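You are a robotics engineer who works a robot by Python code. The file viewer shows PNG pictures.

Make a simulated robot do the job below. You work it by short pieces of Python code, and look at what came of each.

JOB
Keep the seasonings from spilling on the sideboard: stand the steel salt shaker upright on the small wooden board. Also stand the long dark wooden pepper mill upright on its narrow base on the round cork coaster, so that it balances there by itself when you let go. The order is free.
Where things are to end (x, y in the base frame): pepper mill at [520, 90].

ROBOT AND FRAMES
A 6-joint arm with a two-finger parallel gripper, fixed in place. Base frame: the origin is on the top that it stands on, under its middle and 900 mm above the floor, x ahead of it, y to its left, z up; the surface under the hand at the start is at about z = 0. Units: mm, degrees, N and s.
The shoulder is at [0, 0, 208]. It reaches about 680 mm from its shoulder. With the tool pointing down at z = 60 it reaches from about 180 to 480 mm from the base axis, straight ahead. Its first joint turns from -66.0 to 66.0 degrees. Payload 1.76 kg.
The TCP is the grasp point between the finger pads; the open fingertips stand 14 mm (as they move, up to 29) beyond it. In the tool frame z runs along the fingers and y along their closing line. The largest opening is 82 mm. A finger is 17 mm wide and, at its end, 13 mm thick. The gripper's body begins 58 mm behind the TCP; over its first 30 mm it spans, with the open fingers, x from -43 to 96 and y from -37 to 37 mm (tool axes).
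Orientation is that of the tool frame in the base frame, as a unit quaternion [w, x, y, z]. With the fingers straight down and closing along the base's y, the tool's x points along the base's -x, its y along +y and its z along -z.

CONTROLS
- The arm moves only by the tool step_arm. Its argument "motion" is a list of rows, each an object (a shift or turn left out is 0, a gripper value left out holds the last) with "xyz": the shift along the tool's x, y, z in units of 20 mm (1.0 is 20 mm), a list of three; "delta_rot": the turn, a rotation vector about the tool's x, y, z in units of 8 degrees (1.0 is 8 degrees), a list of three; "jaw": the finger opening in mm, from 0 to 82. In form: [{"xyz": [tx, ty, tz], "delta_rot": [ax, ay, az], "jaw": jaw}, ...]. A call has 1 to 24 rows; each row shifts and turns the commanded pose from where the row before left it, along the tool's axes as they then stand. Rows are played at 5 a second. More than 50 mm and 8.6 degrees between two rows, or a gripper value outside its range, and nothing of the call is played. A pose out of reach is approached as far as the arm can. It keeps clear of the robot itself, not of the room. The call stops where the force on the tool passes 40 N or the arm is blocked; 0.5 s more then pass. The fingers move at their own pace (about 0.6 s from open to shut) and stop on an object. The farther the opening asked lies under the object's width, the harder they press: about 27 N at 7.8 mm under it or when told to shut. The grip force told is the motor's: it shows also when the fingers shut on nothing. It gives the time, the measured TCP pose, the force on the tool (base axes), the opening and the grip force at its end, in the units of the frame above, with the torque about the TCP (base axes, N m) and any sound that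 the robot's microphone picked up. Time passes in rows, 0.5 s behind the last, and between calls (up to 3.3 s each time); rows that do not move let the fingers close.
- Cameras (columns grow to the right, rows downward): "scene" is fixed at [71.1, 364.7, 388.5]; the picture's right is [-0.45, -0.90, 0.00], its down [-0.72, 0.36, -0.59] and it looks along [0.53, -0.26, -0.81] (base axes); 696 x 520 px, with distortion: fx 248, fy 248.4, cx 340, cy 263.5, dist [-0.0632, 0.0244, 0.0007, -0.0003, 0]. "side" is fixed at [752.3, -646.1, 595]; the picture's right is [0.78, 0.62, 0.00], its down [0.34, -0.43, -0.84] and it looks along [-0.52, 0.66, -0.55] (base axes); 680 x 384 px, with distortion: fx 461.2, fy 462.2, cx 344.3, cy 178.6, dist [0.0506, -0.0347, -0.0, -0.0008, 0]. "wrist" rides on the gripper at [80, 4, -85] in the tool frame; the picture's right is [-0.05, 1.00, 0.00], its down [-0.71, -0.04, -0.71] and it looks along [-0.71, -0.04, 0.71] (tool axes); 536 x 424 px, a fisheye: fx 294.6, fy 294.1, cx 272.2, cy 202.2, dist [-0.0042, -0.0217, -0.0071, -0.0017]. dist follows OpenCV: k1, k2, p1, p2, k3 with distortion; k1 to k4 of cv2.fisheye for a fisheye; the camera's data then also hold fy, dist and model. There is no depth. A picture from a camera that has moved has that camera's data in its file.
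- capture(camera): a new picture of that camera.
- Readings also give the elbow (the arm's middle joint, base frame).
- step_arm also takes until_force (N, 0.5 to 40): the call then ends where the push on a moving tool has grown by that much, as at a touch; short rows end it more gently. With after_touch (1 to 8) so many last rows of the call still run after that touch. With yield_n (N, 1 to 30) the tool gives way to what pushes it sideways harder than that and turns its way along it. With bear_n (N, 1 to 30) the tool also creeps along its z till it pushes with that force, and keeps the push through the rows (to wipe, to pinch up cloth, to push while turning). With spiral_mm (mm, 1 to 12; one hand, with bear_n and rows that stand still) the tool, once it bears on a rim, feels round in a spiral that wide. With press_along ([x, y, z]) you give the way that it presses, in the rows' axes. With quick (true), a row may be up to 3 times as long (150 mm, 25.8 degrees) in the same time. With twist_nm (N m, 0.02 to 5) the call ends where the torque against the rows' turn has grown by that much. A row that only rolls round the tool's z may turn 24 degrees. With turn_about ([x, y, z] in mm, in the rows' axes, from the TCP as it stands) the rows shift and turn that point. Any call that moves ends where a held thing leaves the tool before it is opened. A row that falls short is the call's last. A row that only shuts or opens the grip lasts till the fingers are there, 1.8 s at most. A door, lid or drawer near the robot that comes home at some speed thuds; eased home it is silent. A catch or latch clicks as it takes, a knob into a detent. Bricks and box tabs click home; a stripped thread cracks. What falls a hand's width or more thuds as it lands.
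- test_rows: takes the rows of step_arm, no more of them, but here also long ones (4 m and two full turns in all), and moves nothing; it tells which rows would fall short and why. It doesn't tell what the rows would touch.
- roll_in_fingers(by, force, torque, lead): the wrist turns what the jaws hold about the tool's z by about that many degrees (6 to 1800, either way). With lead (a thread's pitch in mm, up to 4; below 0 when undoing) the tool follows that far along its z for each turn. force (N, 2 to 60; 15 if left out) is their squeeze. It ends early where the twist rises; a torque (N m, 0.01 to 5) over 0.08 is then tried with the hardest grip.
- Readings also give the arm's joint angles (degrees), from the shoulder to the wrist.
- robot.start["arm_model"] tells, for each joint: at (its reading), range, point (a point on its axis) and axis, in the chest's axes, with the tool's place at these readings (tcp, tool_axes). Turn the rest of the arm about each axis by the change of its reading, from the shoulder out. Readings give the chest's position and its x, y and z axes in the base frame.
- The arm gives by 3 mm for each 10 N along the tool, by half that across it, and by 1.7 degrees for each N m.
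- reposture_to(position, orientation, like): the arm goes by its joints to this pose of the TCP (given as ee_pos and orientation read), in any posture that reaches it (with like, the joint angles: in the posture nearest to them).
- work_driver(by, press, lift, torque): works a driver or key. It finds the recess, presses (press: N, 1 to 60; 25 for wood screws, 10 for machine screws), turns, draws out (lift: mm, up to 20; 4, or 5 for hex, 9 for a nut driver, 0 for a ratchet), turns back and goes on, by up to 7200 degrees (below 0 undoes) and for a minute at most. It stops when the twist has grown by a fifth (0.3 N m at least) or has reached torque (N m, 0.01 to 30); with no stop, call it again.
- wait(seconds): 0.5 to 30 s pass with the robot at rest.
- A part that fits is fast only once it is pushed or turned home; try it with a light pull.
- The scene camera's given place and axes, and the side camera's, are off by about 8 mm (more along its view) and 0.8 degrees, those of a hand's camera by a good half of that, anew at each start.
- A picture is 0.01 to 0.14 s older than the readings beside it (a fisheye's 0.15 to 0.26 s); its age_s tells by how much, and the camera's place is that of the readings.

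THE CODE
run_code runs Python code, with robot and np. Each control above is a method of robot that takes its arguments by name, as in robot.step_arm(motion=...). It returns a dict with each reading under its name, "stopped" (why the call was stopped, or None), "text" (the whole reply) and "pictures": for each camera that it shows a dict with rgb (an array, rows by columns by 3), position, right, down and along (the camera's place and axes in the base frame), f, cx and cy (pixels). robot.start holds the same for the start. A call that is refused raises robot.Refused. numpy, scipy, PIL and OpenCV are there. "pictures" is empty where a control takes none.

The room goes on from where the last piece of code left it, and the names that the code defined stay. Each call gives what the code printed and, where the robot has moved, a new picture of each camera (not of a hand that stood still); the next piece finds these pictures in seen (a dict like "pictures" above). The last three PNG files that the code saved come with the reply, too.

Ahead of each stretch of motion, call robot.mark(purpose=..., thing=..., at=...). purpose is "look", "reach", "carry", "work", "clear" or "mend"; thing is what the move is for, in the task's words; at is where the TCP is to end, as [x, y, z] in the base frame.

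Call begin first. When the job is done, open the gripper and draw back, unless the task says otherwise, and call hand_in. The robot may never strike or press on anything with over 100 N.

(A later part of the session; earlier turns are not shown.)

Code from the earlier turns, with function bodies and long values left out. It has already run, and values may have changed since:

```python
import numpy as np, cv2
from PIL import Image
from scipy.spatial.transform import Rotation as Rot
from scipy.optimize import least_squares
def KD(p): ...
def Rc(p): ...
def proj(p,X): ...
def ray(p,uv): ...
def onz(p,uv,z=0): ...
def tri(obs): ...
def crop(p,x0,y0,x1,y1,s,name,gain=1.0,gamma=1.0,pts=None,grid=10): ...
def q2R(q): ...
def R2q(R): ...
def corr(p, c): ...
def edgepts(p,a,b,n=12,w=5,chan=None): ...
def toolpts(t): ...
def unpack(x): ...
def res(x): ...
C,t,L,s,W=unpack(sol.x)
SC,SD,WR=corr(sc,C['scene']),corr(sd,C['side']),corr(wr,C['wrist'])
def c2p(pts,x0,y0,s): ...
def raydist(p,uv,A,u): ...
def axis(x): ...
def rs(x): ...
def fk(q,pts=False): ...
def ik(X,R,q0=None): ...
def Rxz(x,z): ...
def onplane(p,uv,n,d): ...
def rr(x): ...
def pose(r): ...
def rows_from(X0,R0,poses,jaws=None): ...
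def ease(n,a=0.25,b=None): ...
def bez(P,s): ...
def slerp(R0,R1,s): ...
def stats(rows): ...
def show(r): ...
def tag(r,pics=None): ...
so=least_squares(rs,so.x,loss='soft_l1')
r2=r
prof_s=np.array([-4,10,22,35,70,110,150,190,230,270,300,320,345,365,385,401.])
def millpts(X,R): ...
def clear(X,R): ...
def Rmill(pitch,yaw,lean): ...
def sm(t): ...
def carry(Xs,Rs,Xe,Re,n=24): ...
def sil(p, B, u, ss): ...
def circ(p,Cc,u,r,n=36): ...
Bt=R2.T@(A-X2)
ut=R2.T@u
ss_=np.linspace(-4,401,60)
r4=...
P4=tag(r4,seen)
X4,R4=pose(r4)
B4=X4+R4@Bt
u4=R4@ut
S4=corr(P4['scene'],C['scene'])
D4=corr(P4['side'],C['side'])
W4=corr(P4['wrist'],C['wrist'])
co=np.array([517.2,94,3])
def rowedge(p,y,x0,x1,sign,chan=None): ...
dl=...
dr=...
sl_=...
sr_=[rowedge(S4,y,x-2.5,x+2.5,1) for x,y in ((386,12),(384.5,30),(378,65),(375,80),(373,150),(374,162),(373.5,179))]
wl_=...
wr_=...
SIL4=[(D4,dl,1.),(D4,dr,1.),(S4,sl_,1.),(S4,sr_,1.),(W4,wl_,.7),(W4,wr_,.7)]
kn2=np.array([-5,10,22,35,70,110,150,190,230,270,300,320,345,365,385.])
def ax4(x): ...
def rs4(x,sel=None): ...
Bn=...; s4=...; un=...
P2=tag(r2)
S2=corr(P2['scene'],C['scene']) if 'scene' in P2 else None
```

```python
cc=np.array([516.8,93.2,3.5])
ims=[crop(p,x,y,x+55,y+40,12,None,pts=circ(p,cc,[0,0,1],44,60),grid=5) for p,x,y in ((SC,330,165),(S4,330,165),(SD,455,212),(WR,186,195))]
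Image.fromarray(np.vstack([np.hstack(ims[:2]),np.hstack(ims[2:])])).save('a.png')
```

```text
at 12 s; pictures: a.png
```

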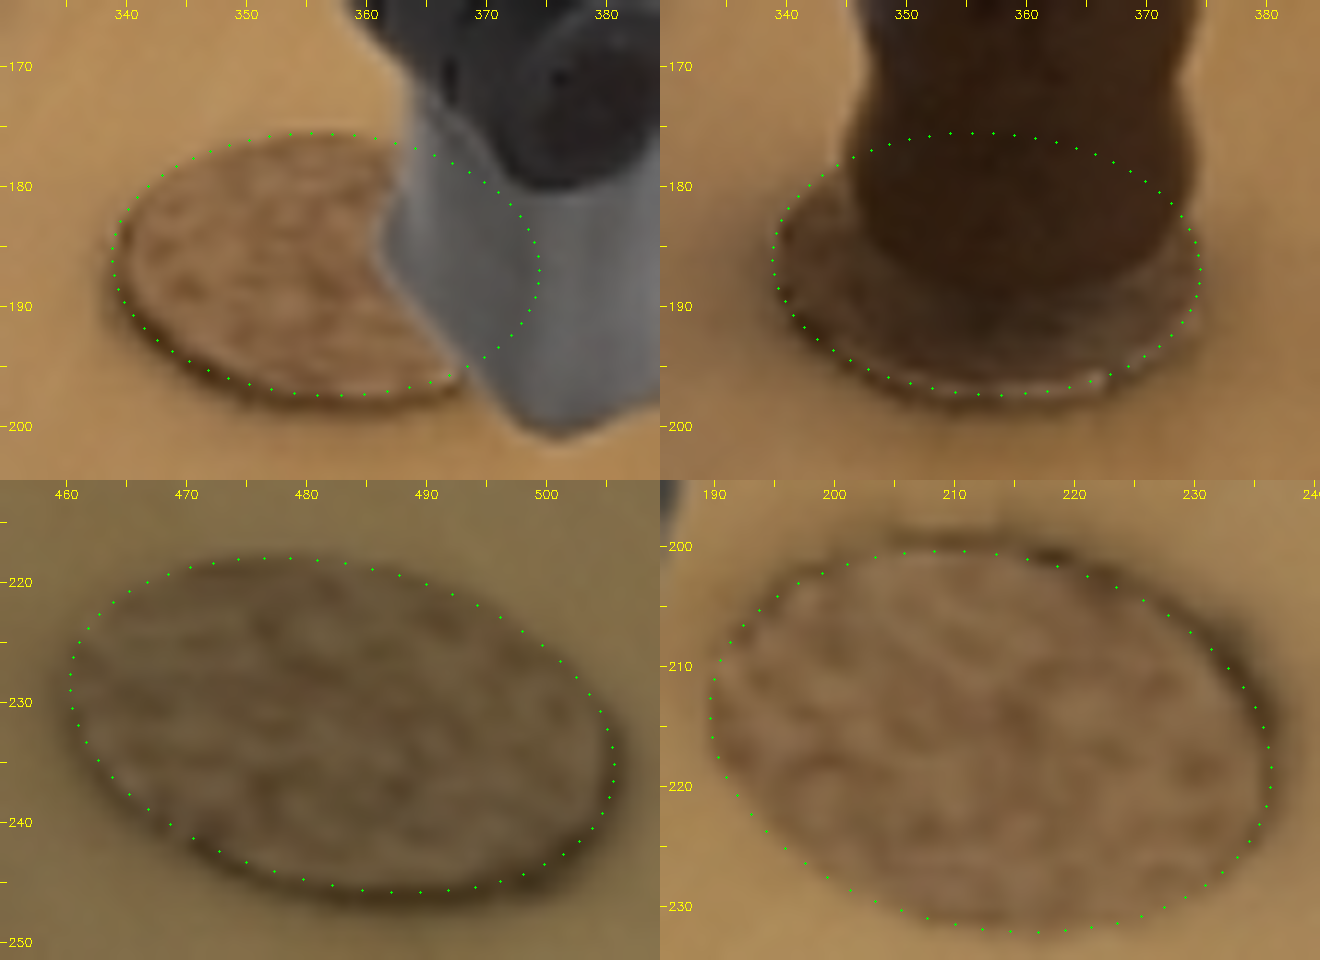

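```python
Btool=R4.T@(Bn-4*un-X4); utool=R4.T@un
axv=np.cross(un,[0,0,1]); Rv=Rot.from_rotvec(axv/np.linalg.norm(axv)*np.arccos(un[2])).as_matrix()@R4
b0=Bn-4*un; b1=np.array([517.6,92.6,9.5])
ps=[]
for s in ease(5,.3,.3):
    R=slerp(R4,Rv,s); ps.append((b0+(b1-b0)*s-R@Btool,R))
Xd=ps[-1][0]
for i in range(1,14): ps.append((Xd-[0,0,.8*i],Rv))
rows=rows_from(X4,R4,ps);stats(rows)
robot.mark(purpose='carry',thing='pepper mill',at=[float(v) for v in Xd-[0,0,6]])
r=robot.step_arm(motion=rows,until_force=4);show(r);r5=r
X5,R5=pose(r5);print('base',X5+R5@Btool,'axis',1000*R5@utool)
```

```text
n 18 max mm 4.4 max deg 0.77
{'stopped': "stopped in row 13: the force on the tool changed by as much as was asked; the commanded pose now lies on the row's line, as far along as the tool got", 'time': 15.5, 'ee_pos': [503.0, 90.9, 190.9], 'orientation': [0.72, -0.059, 0.688, 0.063], 'wrist_force': [0.2, -0.2, -3.8], 'wrist_torque': [-0.04, 0.08, 0.01], 'grip_width': 42.4, 'grasp_force': 26.3, 'joint angles': [-10.7, 37.0, 0.0, 109.5, 1.4, -59.2, 1.3], 'elbow': [155.4, 28.9, 377.1], "joints allow a turn about the tool's z of": [170.0, -170.0], 'stopped in row 13': "the force on the tool changed by as much as was asked; the commanded pose now lies on the row's line, as far along as the tool got"}
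base [520.1  93.9   5.6] axis [  -5.4   -2.4 1000. ]
at 15 s; pictures: scene, wrist, side
```

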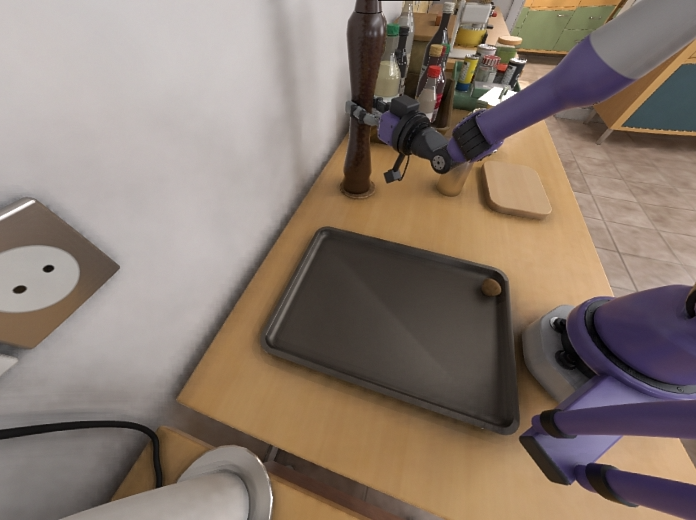

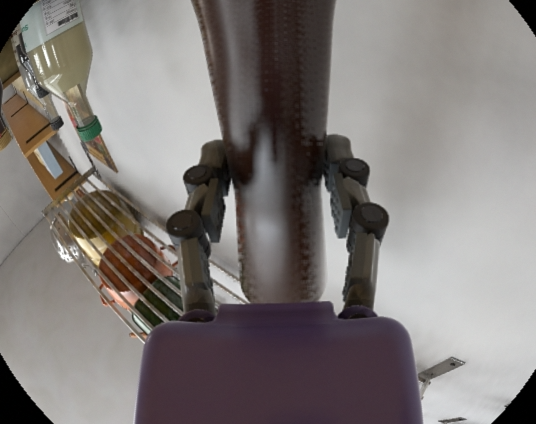

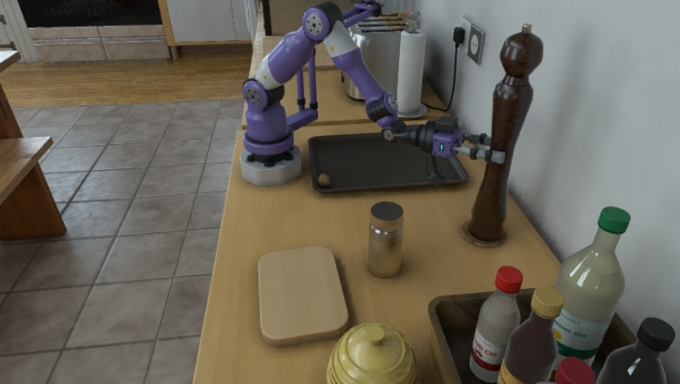

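```python
P5=tag(r5,seen)
S5=corr(P5['scene'],C['scene']);D5=corr(P5['side'],C['side']);W5=corr(P5['wrist'],C['wrist'])
prof_r2=np.interp(prof_s,kn2,s4.x[4:]); prof_r=np.r_[prof_r2[:-2],20,6]
u5=R5@utool;B5=X5+R5@Btool+4*u5
def fitmill(cams,B,u,ranges):
    obs=[]
    for p in cams:
        for ssr in ranges[p['name']]:
            L,Rr=sil(p,B,u,np.array(ssr,float))
            for a,b in zip(L,Rr):
                if a[0]>b[0]: a,b=b,a
                if min(a[1],b[1])<3: continue
                obs.append((p,rowedge(p,int(round(a[1])),a[0]-3.5,a[0]+3.5,-1),rowedge(p,int(round(b[1])),b[0]-3.5,b[0]+3.5,1)))
    def f(x):
        uu=np.array([x[2],x[3],1000.]);uu/=np.linalg.norm(uu);BB=np.array([x[0],x[1],B[2]])
        return [raydist(p,[a,b],BB,uu)[1].sum()/2 for p,a,b in obs]
    s=least_squares(f,[B[0],B[1],1000*u[0],1000*u[1]],loss='soft_l1',f_scale=.7);return s.x,s.fun
print(fitmill([S5,D5,W5],B5,u5,{'scene':[[8,45,65,85,230,250,280,295]],'side':[[8,45,70,95,120,140,235,255,280,340,355]],'wrist':[[135,145,155,165,215,235,255]]}))
crop(S5,310,0,420,210,6,'a.png',gamma=.7,pts=np.vstack(sil(S5,B5,np.array([0,0,1.]),ss_)))
crop(D5,440,0,580,260,5,'b.png',gamma=.6,pts=np.vstack(sil(D5,B5,np.array([0,0,1.]),ss_)))
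# shaker and board
def shres(x):
    out=[]
    Bs=np.array([x[0],x[1],0]);uz=np.array([0,0,1.])
    for p,uv in SHO: out.append(abs(raydist(p,uv,Bs,uz)[1][0])-x[2])
    return out
SHO=[(SD,(368,240)),(SD,(367.5,260)),(SD,(402,240)),(SD,(400.8,260)),(SC,(438.7,180)),(SC,(446,161)),(SC,(462,183)),(SC,(467,172)),(WR,(79,184)),(WR,(66,206)),(WR,(107.5,199)),(WR,(95,222))]
sh=least_squares(shres,[416,-112,30]);print('shaker',sh.x,sh.fun)
print('honey pot',tri([(SD,(376.5,332)),(WR,(39,266))]))
```

```text
(array([520.7,  93.1,  -4.5,  -1.2]), array([-1. , -0.4, -0.2,  0.2,  0.3, -0. , -0.3, -1.9,  2.2, -0.3, -0.9,
       -1.1, -0.3, -0.1,  0.1, -0.1,  0. , -0. , -0. ,  0.3,  0.3,  0.4,
        0.1,  0.3,  0.3, -0.7]))
shaker [ 419.7 -117.8   29.2] [ 0.5  0.2  0.3  1.2 -2.1 -3.  -1.6 -1.6  1.1  1.3  2.9  0.7]
honey pot (array([ 542.9, -321.3,  118. ]), [array([-0.,  0.]), array([0., 0.])])
at 15 s; pictures: a.png, b.png
```

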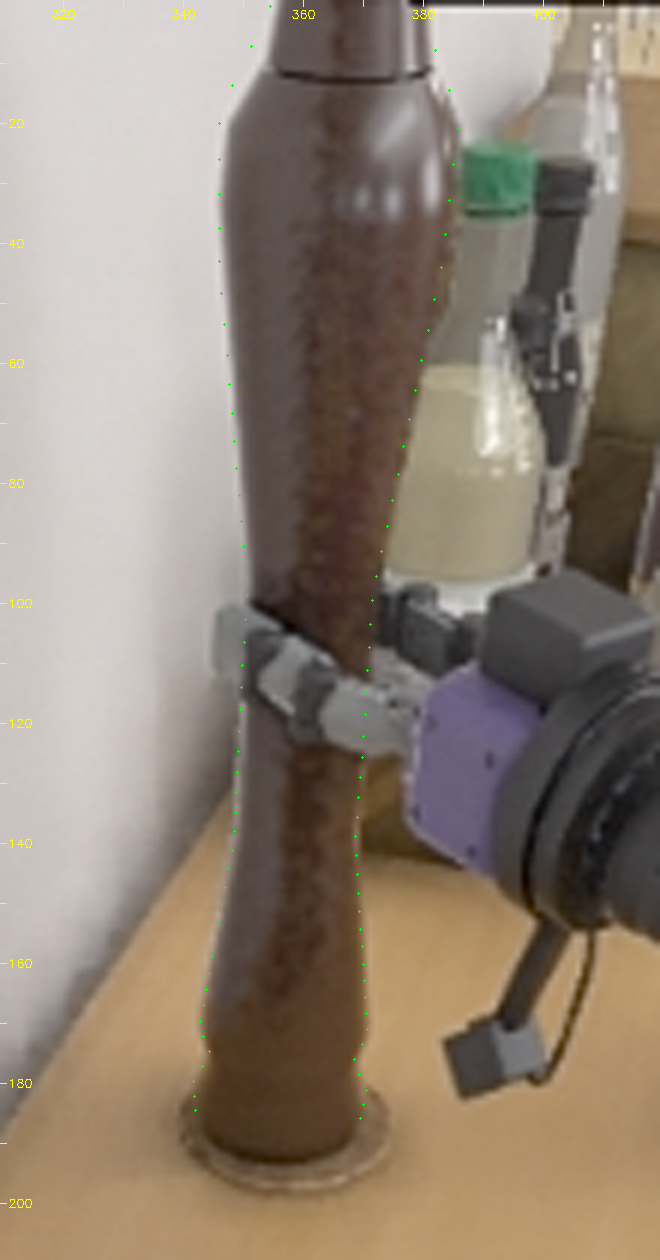

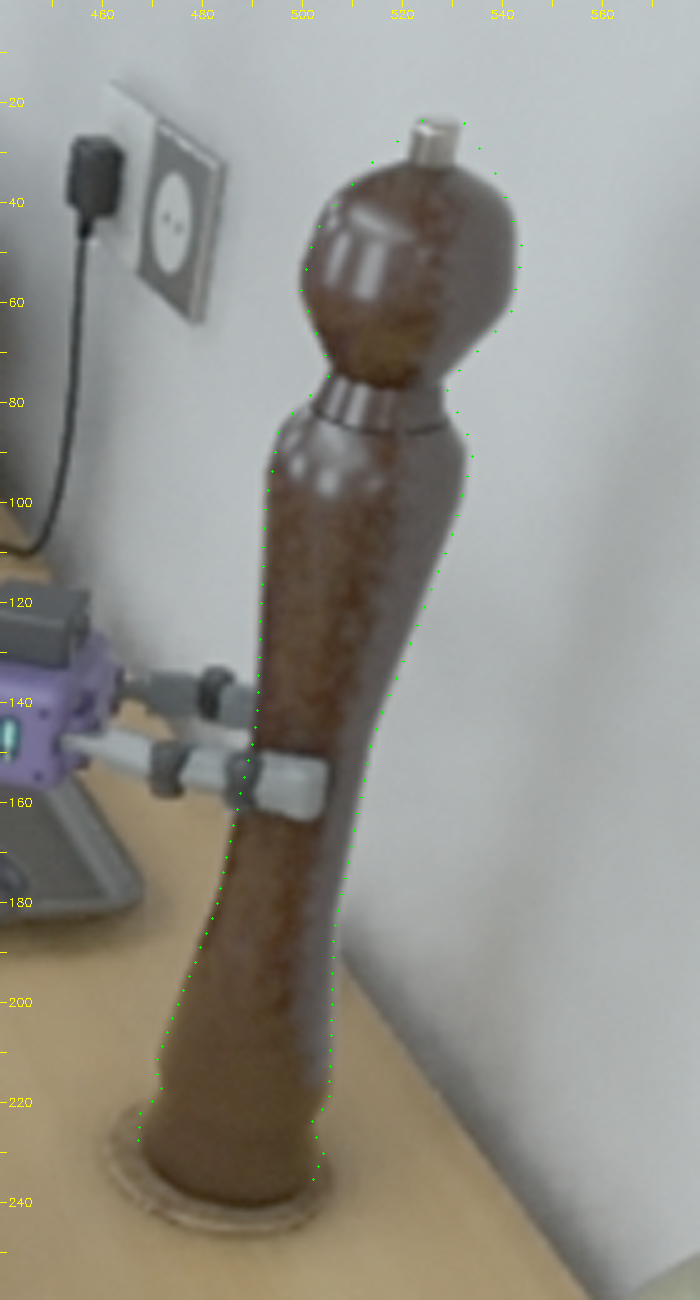

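```python
X5b=X5-[0,0,.6]
hz=R5[:,2].copy();hz[2]=0;hz/=np.linalg.norm(hz)
Xr=X5b-68*hz
rows=rows_from(X5,R5,[(X5b,R5)])+[{'jaw':82}]+rows_from(X5b,R5,[(X5b+(Xr-X5b)*s,R5) for s in ease(5,.4,.2)])
robot.mark(purpose='clear',thing='pepper mill',at=[float(v) for v in Xr])
r=robot.step_arm(motion=rows);show(r);r6=r
```

```text
{'stopped': None, 'time': 17.9, 'ee_pos': [434.0, 80.6, 192.6], 'orientation': [0.721, -0.059, 0.688, 0.063], 'wrist_force': [-1.1, -0.1, 0.1], 'wrist_torque': [0.03, 0.02, 0.02], 'grip_width': 82.2, 'grasp_force': 0.0, 'joint angles': [-12.1, 26.9, 0.0, 129.9, 6.2, -69.3, 5.8], 'elbow': [122.4, 24.9, 399.6], "joints allow a turn about the tool's z of": [170.0, -180.0]}
at 18 s; pictures: scene, wrist, side
```

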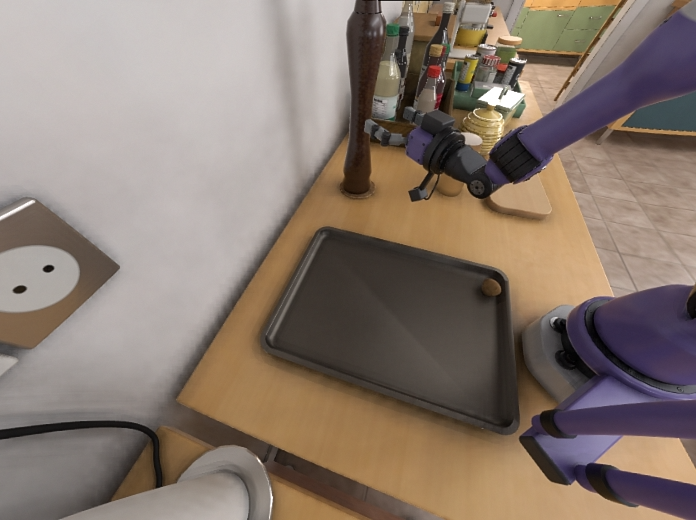

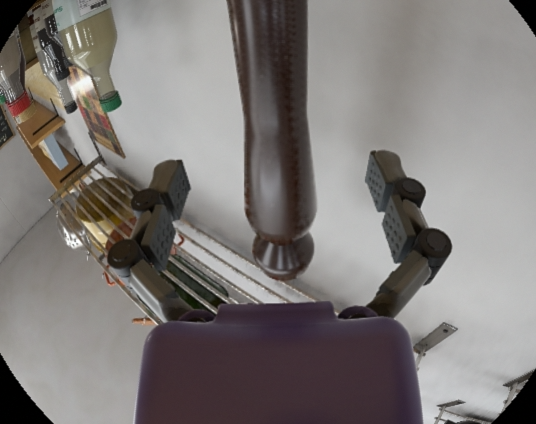

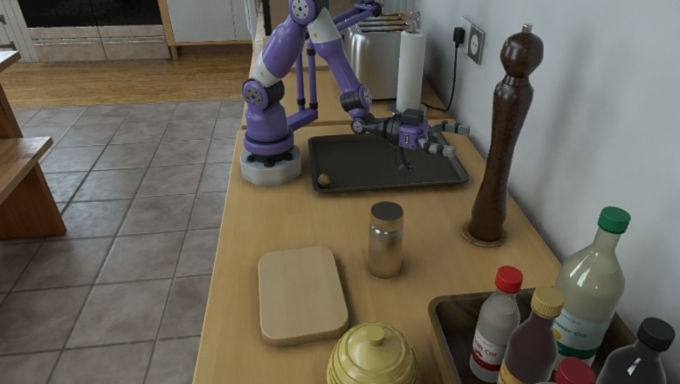

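```python
X6,R6=pose(r6)
def Rap(az,pit):
    a,p=np.radians(az),np.radians(pit)
    return Rxz([0,0,-1] if pit<80 else [-np.cos(a),-np.sin(a),0],[np.cos(p)*np.cos(a),np.cos(p)*np.sin(a),-np.sin(p)])
SHK=np.array([417,-113.]); azs=np.degrees(np.arctan2(SHK[1],SHK[0]))
Rs=Rap(azs,50); Ms=np.r_[SHK,78.]; Xs=Ms-13*Rs[:,2]; Xsp=Xs-58*Rs[:,2]
G=[]
for sy in (1,-1):
    for x in (-9,9):
        for y,z in ((41,14),(54,14),(41,0),(58,-11),(41,-15),(41,-33),(60,-37),(30,-46),(35,-58)): G.append((x,sy*y,z))
for x in (-43,-20,0,20):
    for y in (-37,0,37):
        for z in (-58,-90,-130): G.append((x,y,z))
for x,z in ((96,-75),(96,-100),(70,-68),(80,-110)):
    for y in (-15,22): G.append((x,y,z))
G=np.array(G,float)
def cyl(P,c,r,h): 
    a=np.hypot(P[:,0]-c[0],P[:,1]-c[1])-r;b=P[:,2]-h
    return np.where((a<0)&(b<0),np.maximum(a,b),np.hypot(np.maximum(a,0),np.maximum(b,0))).min()
def gclear(X,R,shk=SHK,h=128):
    P=X+G@R.T; return np.array([cyl(P,shk,30,h),cyl(P,(520.5,93),30,410),cyl(P,(543,-321),62,120),P[:,2].min()])
ps=[(bez([X6,[385,20,200],Xsp-62*Rs[:,2],Xsp],s),slerp(R6,Rs,min(1,s*1.1))) for s in ease(12,.25,.3)]
rows=rows_from(X6,R6,ps);stats(rows)
q=r6['joint angles']
for X,R in ps+[(Xs,Rs)]:
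    q,e=ik(X,R,q);print(X,q,round(e,1),gclear(X,R))
tr=robot.test_rows(motion=rows)['text'];print(tr)
if 'every row' in tr and min(gclear(X,R).min() for X,R in ps)>12 and max(8*np.linalg.norm(r['delta_rot']) for r in rows)<8.5:
    robot.mark(purpose='reach',thing='salt shaker',at=[float(v) for v in Xs])
    r=robot.step_arm(motion=rows);show(r);r7=r
```

```text
n 12 max mm 30.3 max deg 7.33
[431.1  77.  193. ] [-12.1  25.1   0.  131.2   7.2 -67.7   6.9] 0.0 [110.   56.3 302.1  94.2]
[422.7  65.8 193.8] [-11.   20.6   0.  134.1   6.7 -62.9   7. ] 0.0 [103.7  60.6 294.6  99.9]
[408.9  45.4 194. ] [ -7.8  13.4   0.  138.1   3.9 -54.2   5.3] 0.0 [ 90.7  70.6 279.9 107.8]
[393.4  19.4 192.1] [ -2.7   5.8   0.  141.1  -0.  -43.    2.7] 0.0 [ 70.5  84.9 262.5 116.4]
[379.9  -7.2 188.1] [  3.1  -0.    0.  142.   -3.3 -31.3   0.4] 0.0 [ 53.  101.8 246.2 124.1]
[369.2 -33.  182. ] [  8.5  -3.2   0.  140.9  -5.3 -20.2  -1.1] 0.0 [ 42.4 119.9 229.6 130.5]
[362.1 -56.5 173.6] [ 12.7  -3.7   0.  138.1  -5.6 -10.1  -1.7] 0.0 [ 37.9 136.7 214.4 135.5]
[359.4 -76.5 163.1] [ 14.9  -1.6   0.  133.7  -4.2  -1.2  -1.4] 0.0 [ 35.6 150.1 200.8 138.9]
[361.6 -90.9 151.1] [ 15.1   2.4   0.  128.1  -1.3   6.5  -0.3] 0.0 [ 30.3 157.8 189.1 134.1]
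[366.7 -97.9 141.1] [ 15.    6.1   0.  124.6   0.1   9.3   0.1] 0.0 [ 25.3 159.5 180.6 124.6]
[ 371.2 -100.5  134.6] [ 15.3   8.2   0.  123.8  -0.1   8.   -0.1] 0.0 [ 21.8 158.5 175.1 118.1]
[ 373.  -101.1  132.4] [ 15.3   9.    0.  123.5  -0.1   7.6  -0.1] 0.0 [ 20.7 157.9 173.3 115.9]
[ 408.9 -110.8   88. ] [ 15.3  23.8   0.  115.   -0.1   1.2  -0.1] 0.0 [ 11.  146.2 141.3  71.4]
every row is in reach
{'stopped': None, 'time': 20.7, 'ee_pos': [371.5, -103.7, 129.6], 'orientation': [0.336, 0.123, 0.933, -0.044], 'wrist_force': [0.1, 0.0, -0.1], 'wrist_torque': [0.01, 0.01, 0.03], 'grip_width': 82.2, 'grasp_force': 0.0, 'joint angles': [15.8, 9.4, 0.0, 123.4, -0.4, 7.6, -0.5], 'elbow': [61.1, -15.9, 430.3], "joints allow a turn about the tool's z of": [170.0, -170.0]}
at 21 s; pictures: scene, wrist, side
```

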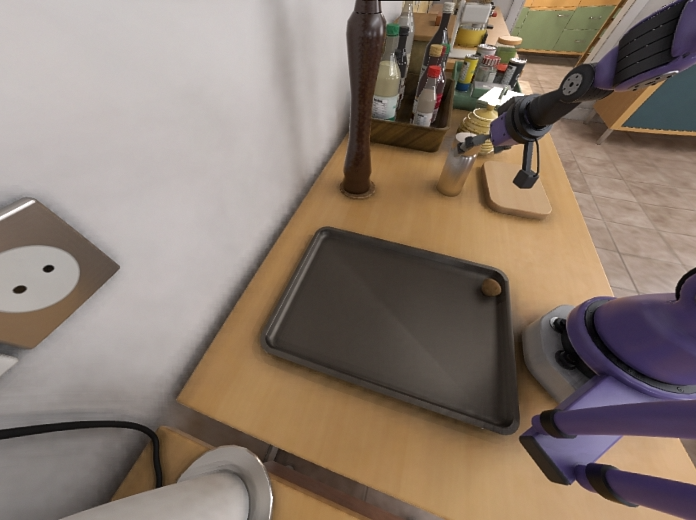

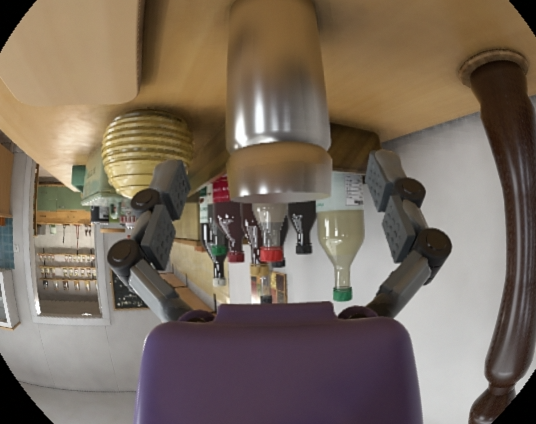

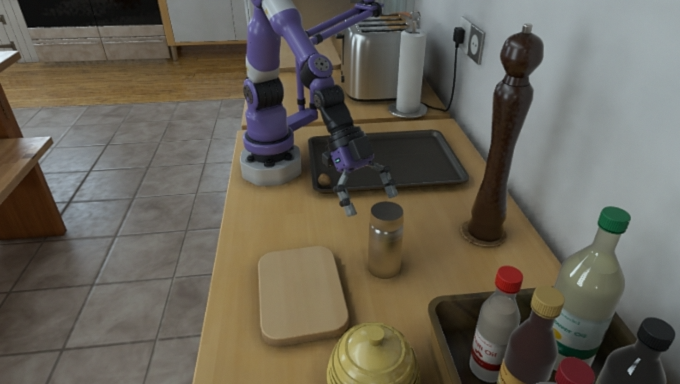

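```python
P7=tag(r7,seen);X7,R7=pose(r7)
W7=corr(P7['wrist'],C['wrist']);D7=corr(P7['side'],C['side']);S7=corr(P7['scene'],C['scene'])
pts=np.vstack([circ(W7,np.r_[SHK,z],[0,0,1],rr_,48) for z,rr_ in ((0,30),(50,30),(95,30),(128,27.5))])
crop(W7,0,0,400,230,4,'a.png',gamma=.8,pts=pts)
```

```text
at 21 s; pictures: a.png
```

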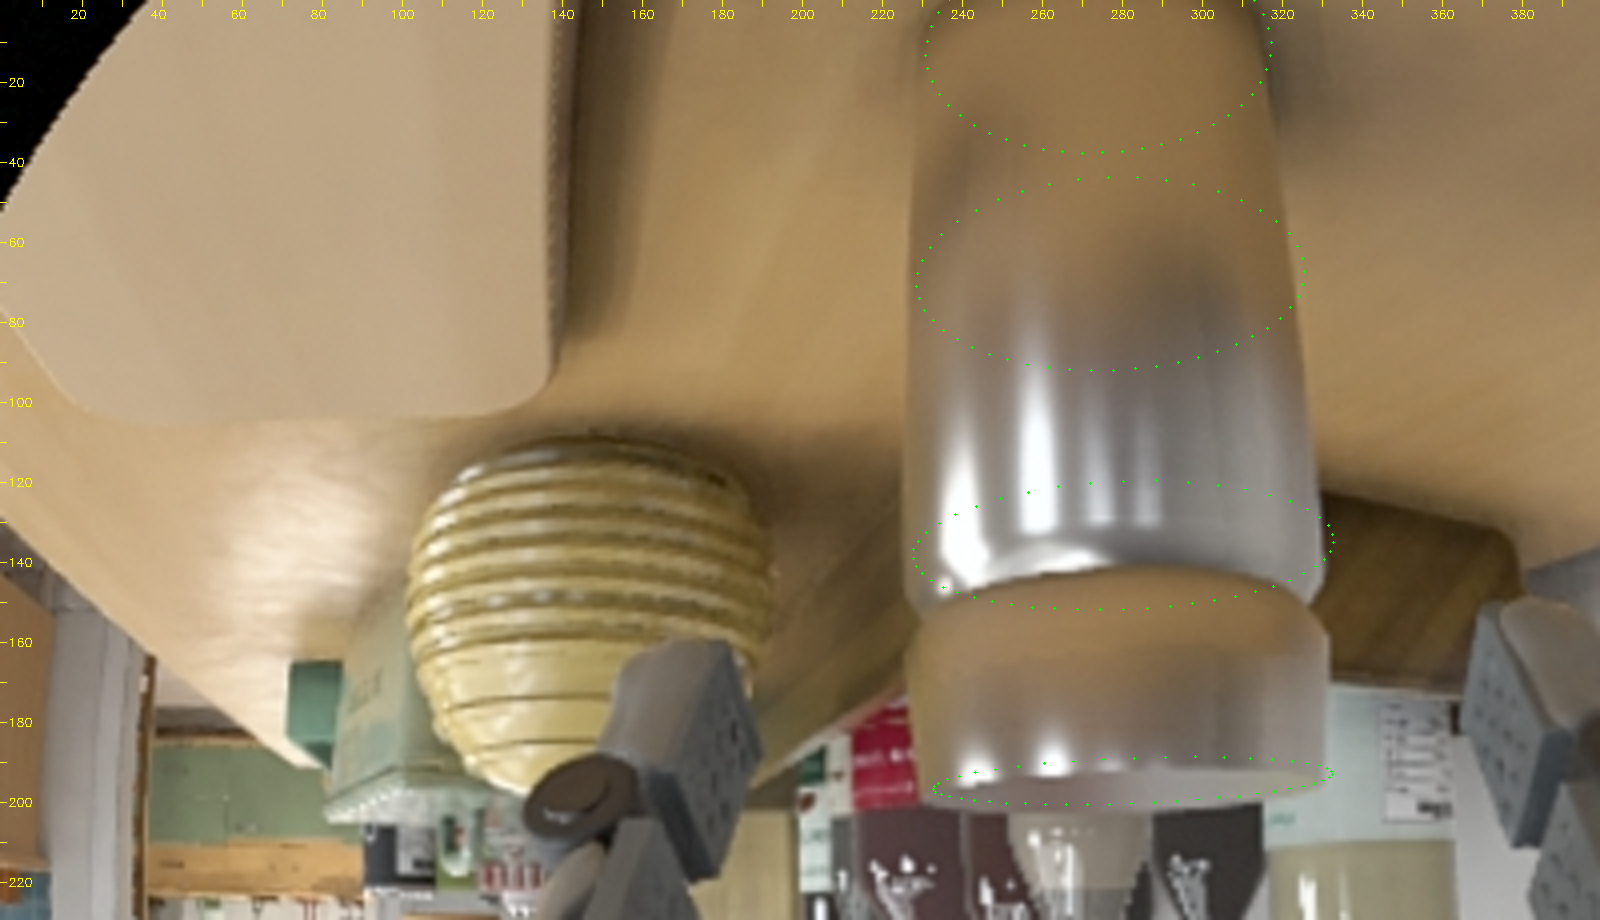

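```python
print('board edge pts',onz(W7,[(136,10),(136,80),(110,103.5),(45,105),(5,82)],16))
SHK=np.array([416.6,-114.4]);Ms=np.r_[SHK,76.];Xs=Ms-13*R7[:,2]
print('in tool',R7.T@(Xs-X7))
ps=[(X7+(Xs-X7)*s,R7) for s in ease(6,.3,.4)]
print([gclear(X,R,SHK) for X,R in ps])
rows=rows_from(X7,R7,ps)+[{'jaw':45}]
robot.mark(purpose='reach',thing='salt shaker',at=[float(v) for v in Xs])
r=robot.step_arm(motion=rows);show(r);r8=r
```

```text
board edge pts [[ 354.9 -181.3   16. ]
 [ 427.  -242.8   16. ]
 [ 447.4 -299.8   16. ]
 [ 395.5 -358.3   16. ]
 [ 328.  -339.1   16. ]]
in tool [-1.5  1.3 57.8]
[array([ 18.5, 159.7, 169.9, 109.9]), array([ 14.6, 156.4, 163.1, 100.7]), array([ 11.6, 152.8, 154.8,  89.5]), array([ 10.7, 149.8, 147. ,  78.7]), array([ 11.1, 148.1, 142. ,  71.8]), array([ 11. , 147.6, 140.4,  69.5])]
{'stopped': None, 'time': 22.8, 'ee_pos': [410.3, -111.6, 90.1], 'orientation': [0.337, 0.123, 0.932, -0.044], 'wrist_force': [-0.5, 0.5, 2.8], 'wrist_torque': [0.02, -0.02, 0.04], 'grip_width': 57.8, 'grasp_force': 27.1, 'joint angles': [15.1, 24.0, 0.0, 114.2, 0.0, 1.9, 0.0], 'elbow': [111.9, -30.9, 406.7], "joints allow a turn about the tool's z of": [170.0, -170.0]}
at 23 s; pictures: scene, wrist, side
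```

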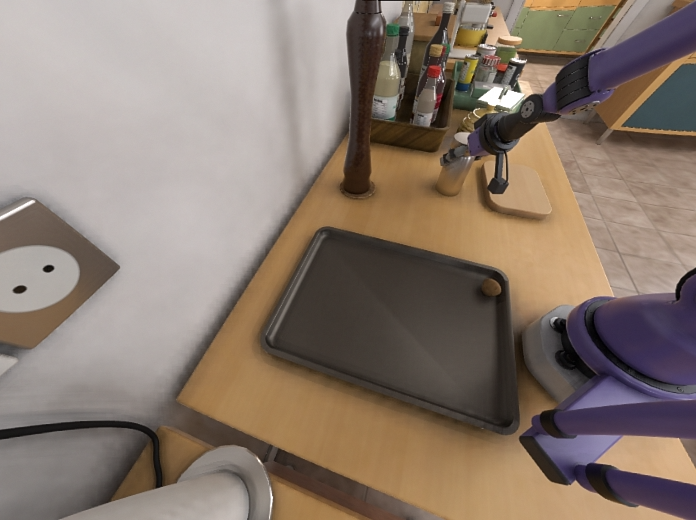

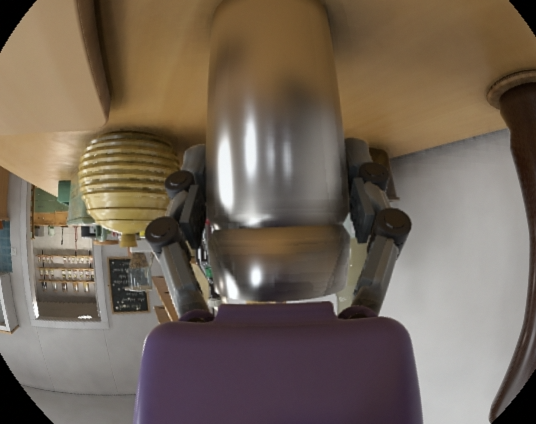

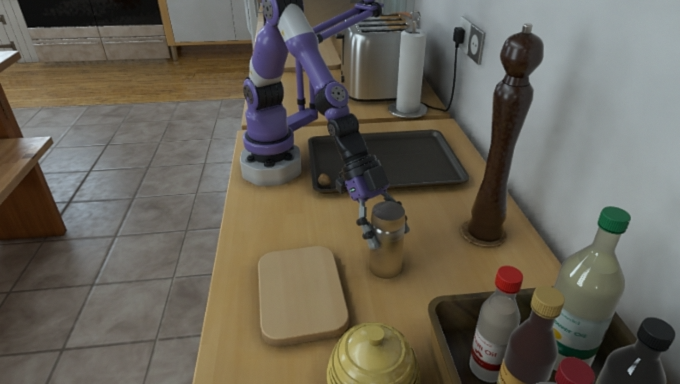

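```python
X8,R8=pose(r8)
BD=np.array([341.,-259.]); dAz=np.arctan2(BD[1],BD[0])-np.arctan2(SHK[1],SHK[0])
St=R8.T@(np.r_[SHK,0]-X8)
ps=[]
for s in ease(11,.25,.3):
    b=bez([np.r_[SHK,0],np.r_[SHK+[-2,-8],55],np.r_[BD+[12,20],62],np.r_[BD,16+9]],s)
    f=(np.arctan2(b[1],b[0])-np.arctan2(SHK[1],SHK[0]))
    R=Rot.from_rotvec([0,0,f]).as_matrix()@R8
    ps.append((b-R@St,R));print(b)
rows=rows_from(X8,R8,ps);stats(rows)
tr=robot.test_rows(motion=rows)['text'];print(tr)
if 'every row' in tr:
    robot.mark(purpose='carry',thing='salt shaker',at=[float(v) for v in ps[-1][0]-[0,0,9]])
    r=robot.step_arm(motion=rows);show(r);r9=r
    X9,R9=pose(r9);print('base',X9+R9@St,'axis',1000*R9@R8.T@[0,0,1])
```

```text
[ 416.4 -115.1    3.7]
[ 414.6 -119.2   13.9]
[ 408.8 -131.2   27.7]
[ 399.1 -150.4   38.9]
[ 387.1 -173.5   45.6]
[ 374.2 -198.    48. ]
[ 361.7 -221.5   46.1]
[ 350.9 -241.4   40.1]
[ 344.5 -252.9   32.6]
[ 341.7 -257.8   27. ]
[ 341. -259.   25.]
n 11 max mm 27.4 max deg 3.74
every row is in reach
{'stopped': None, 'time': 25.3, 'ee_pos': [340.6, -252.9, 124.0], 'orientation': [0.34, 0.303, 0.886, -0.089], 'wrist_force': [3.4, 3.6, 25.5], 'wrist_torque': [1.08, -0.97, 0.08], 'grip_width': 68.4, 'grasp_force': 27.5, 'joint angles': [38.6, 18.0, 0.0, 114.1, -3.4, 6.9, 0.8], 'elbow': [75.3, -57.2, 421.0], "joints allow a turn about the tool's z of": [170.0, -170.0]}
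base [ 349.6 -255.6   34.1] axis [-46.8 -24.3 998.6]
at 25 s; pictures: scene, wrist, side
```

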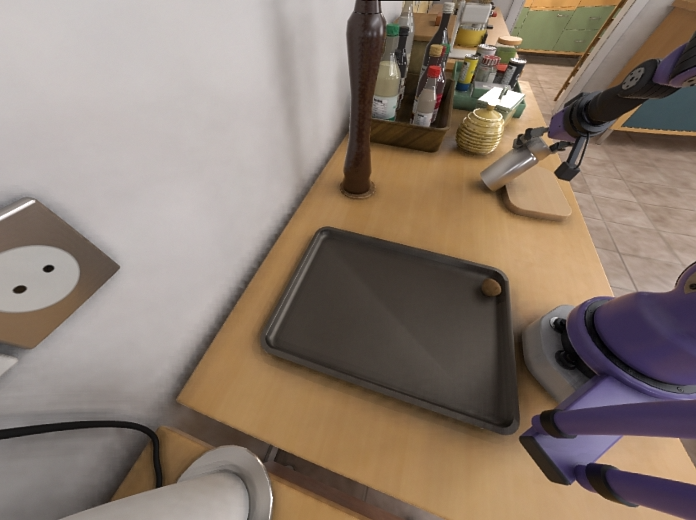

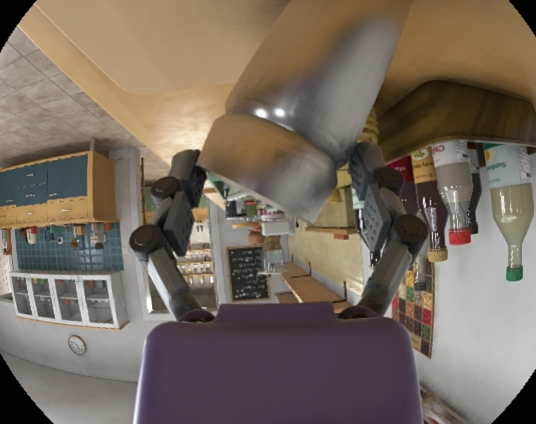

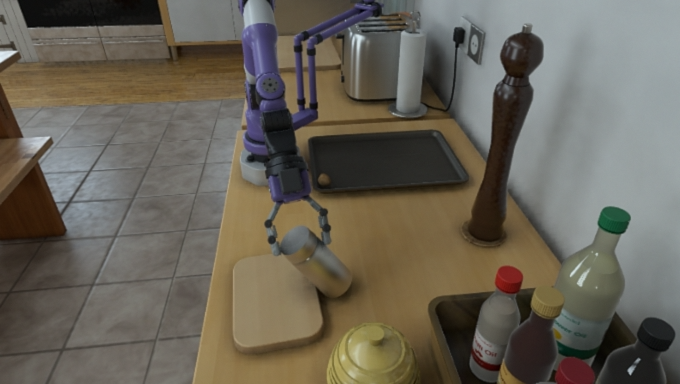

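```python
P9=tag(r9,seen)
W9=corr(P9['wrist'],C['wrist']);D9=corr(P9['side'],C['side']);S9=corr(P9['scene'],C['scene'])
crop(D9,215,180,400,365,7,'a.png',gamma=.75)
crop(S9,450,95,610,235,8,'b.png',gamma=.85)
crop(W9,0,0,460,270,3.3,'c.png',gamma=.8)
print(r9['text'])
```

```text
time: 25.3
ee_pos: [340.6, -252.9, 124.0]
orientation: [0.34, 0.303, 0.886, -0.089]
wrist_force: [3.4, 3.6, 25.5]
wrist_torque: [1.08, -0.97, 0.08]
grip_width: 68.4
grasp_force: 27.5
joint angles: [38.6, 18.0, 0.0, 114.1, -3.4, 6.9, 0.8]
elbow: [75.3, -57.2, 421.0]
joints allow a turn about the tool's z of: [170.0, -170.0]
chest position: [0.3, 0.5, 207.6]
chest axes: [[1.0, 0.0, 0.0002], [0.0, 1.0, -0.0001], [-0.0002, 0.0001, 1.0]]
at 25 s; pictures: a.png, b.png, c.png
```

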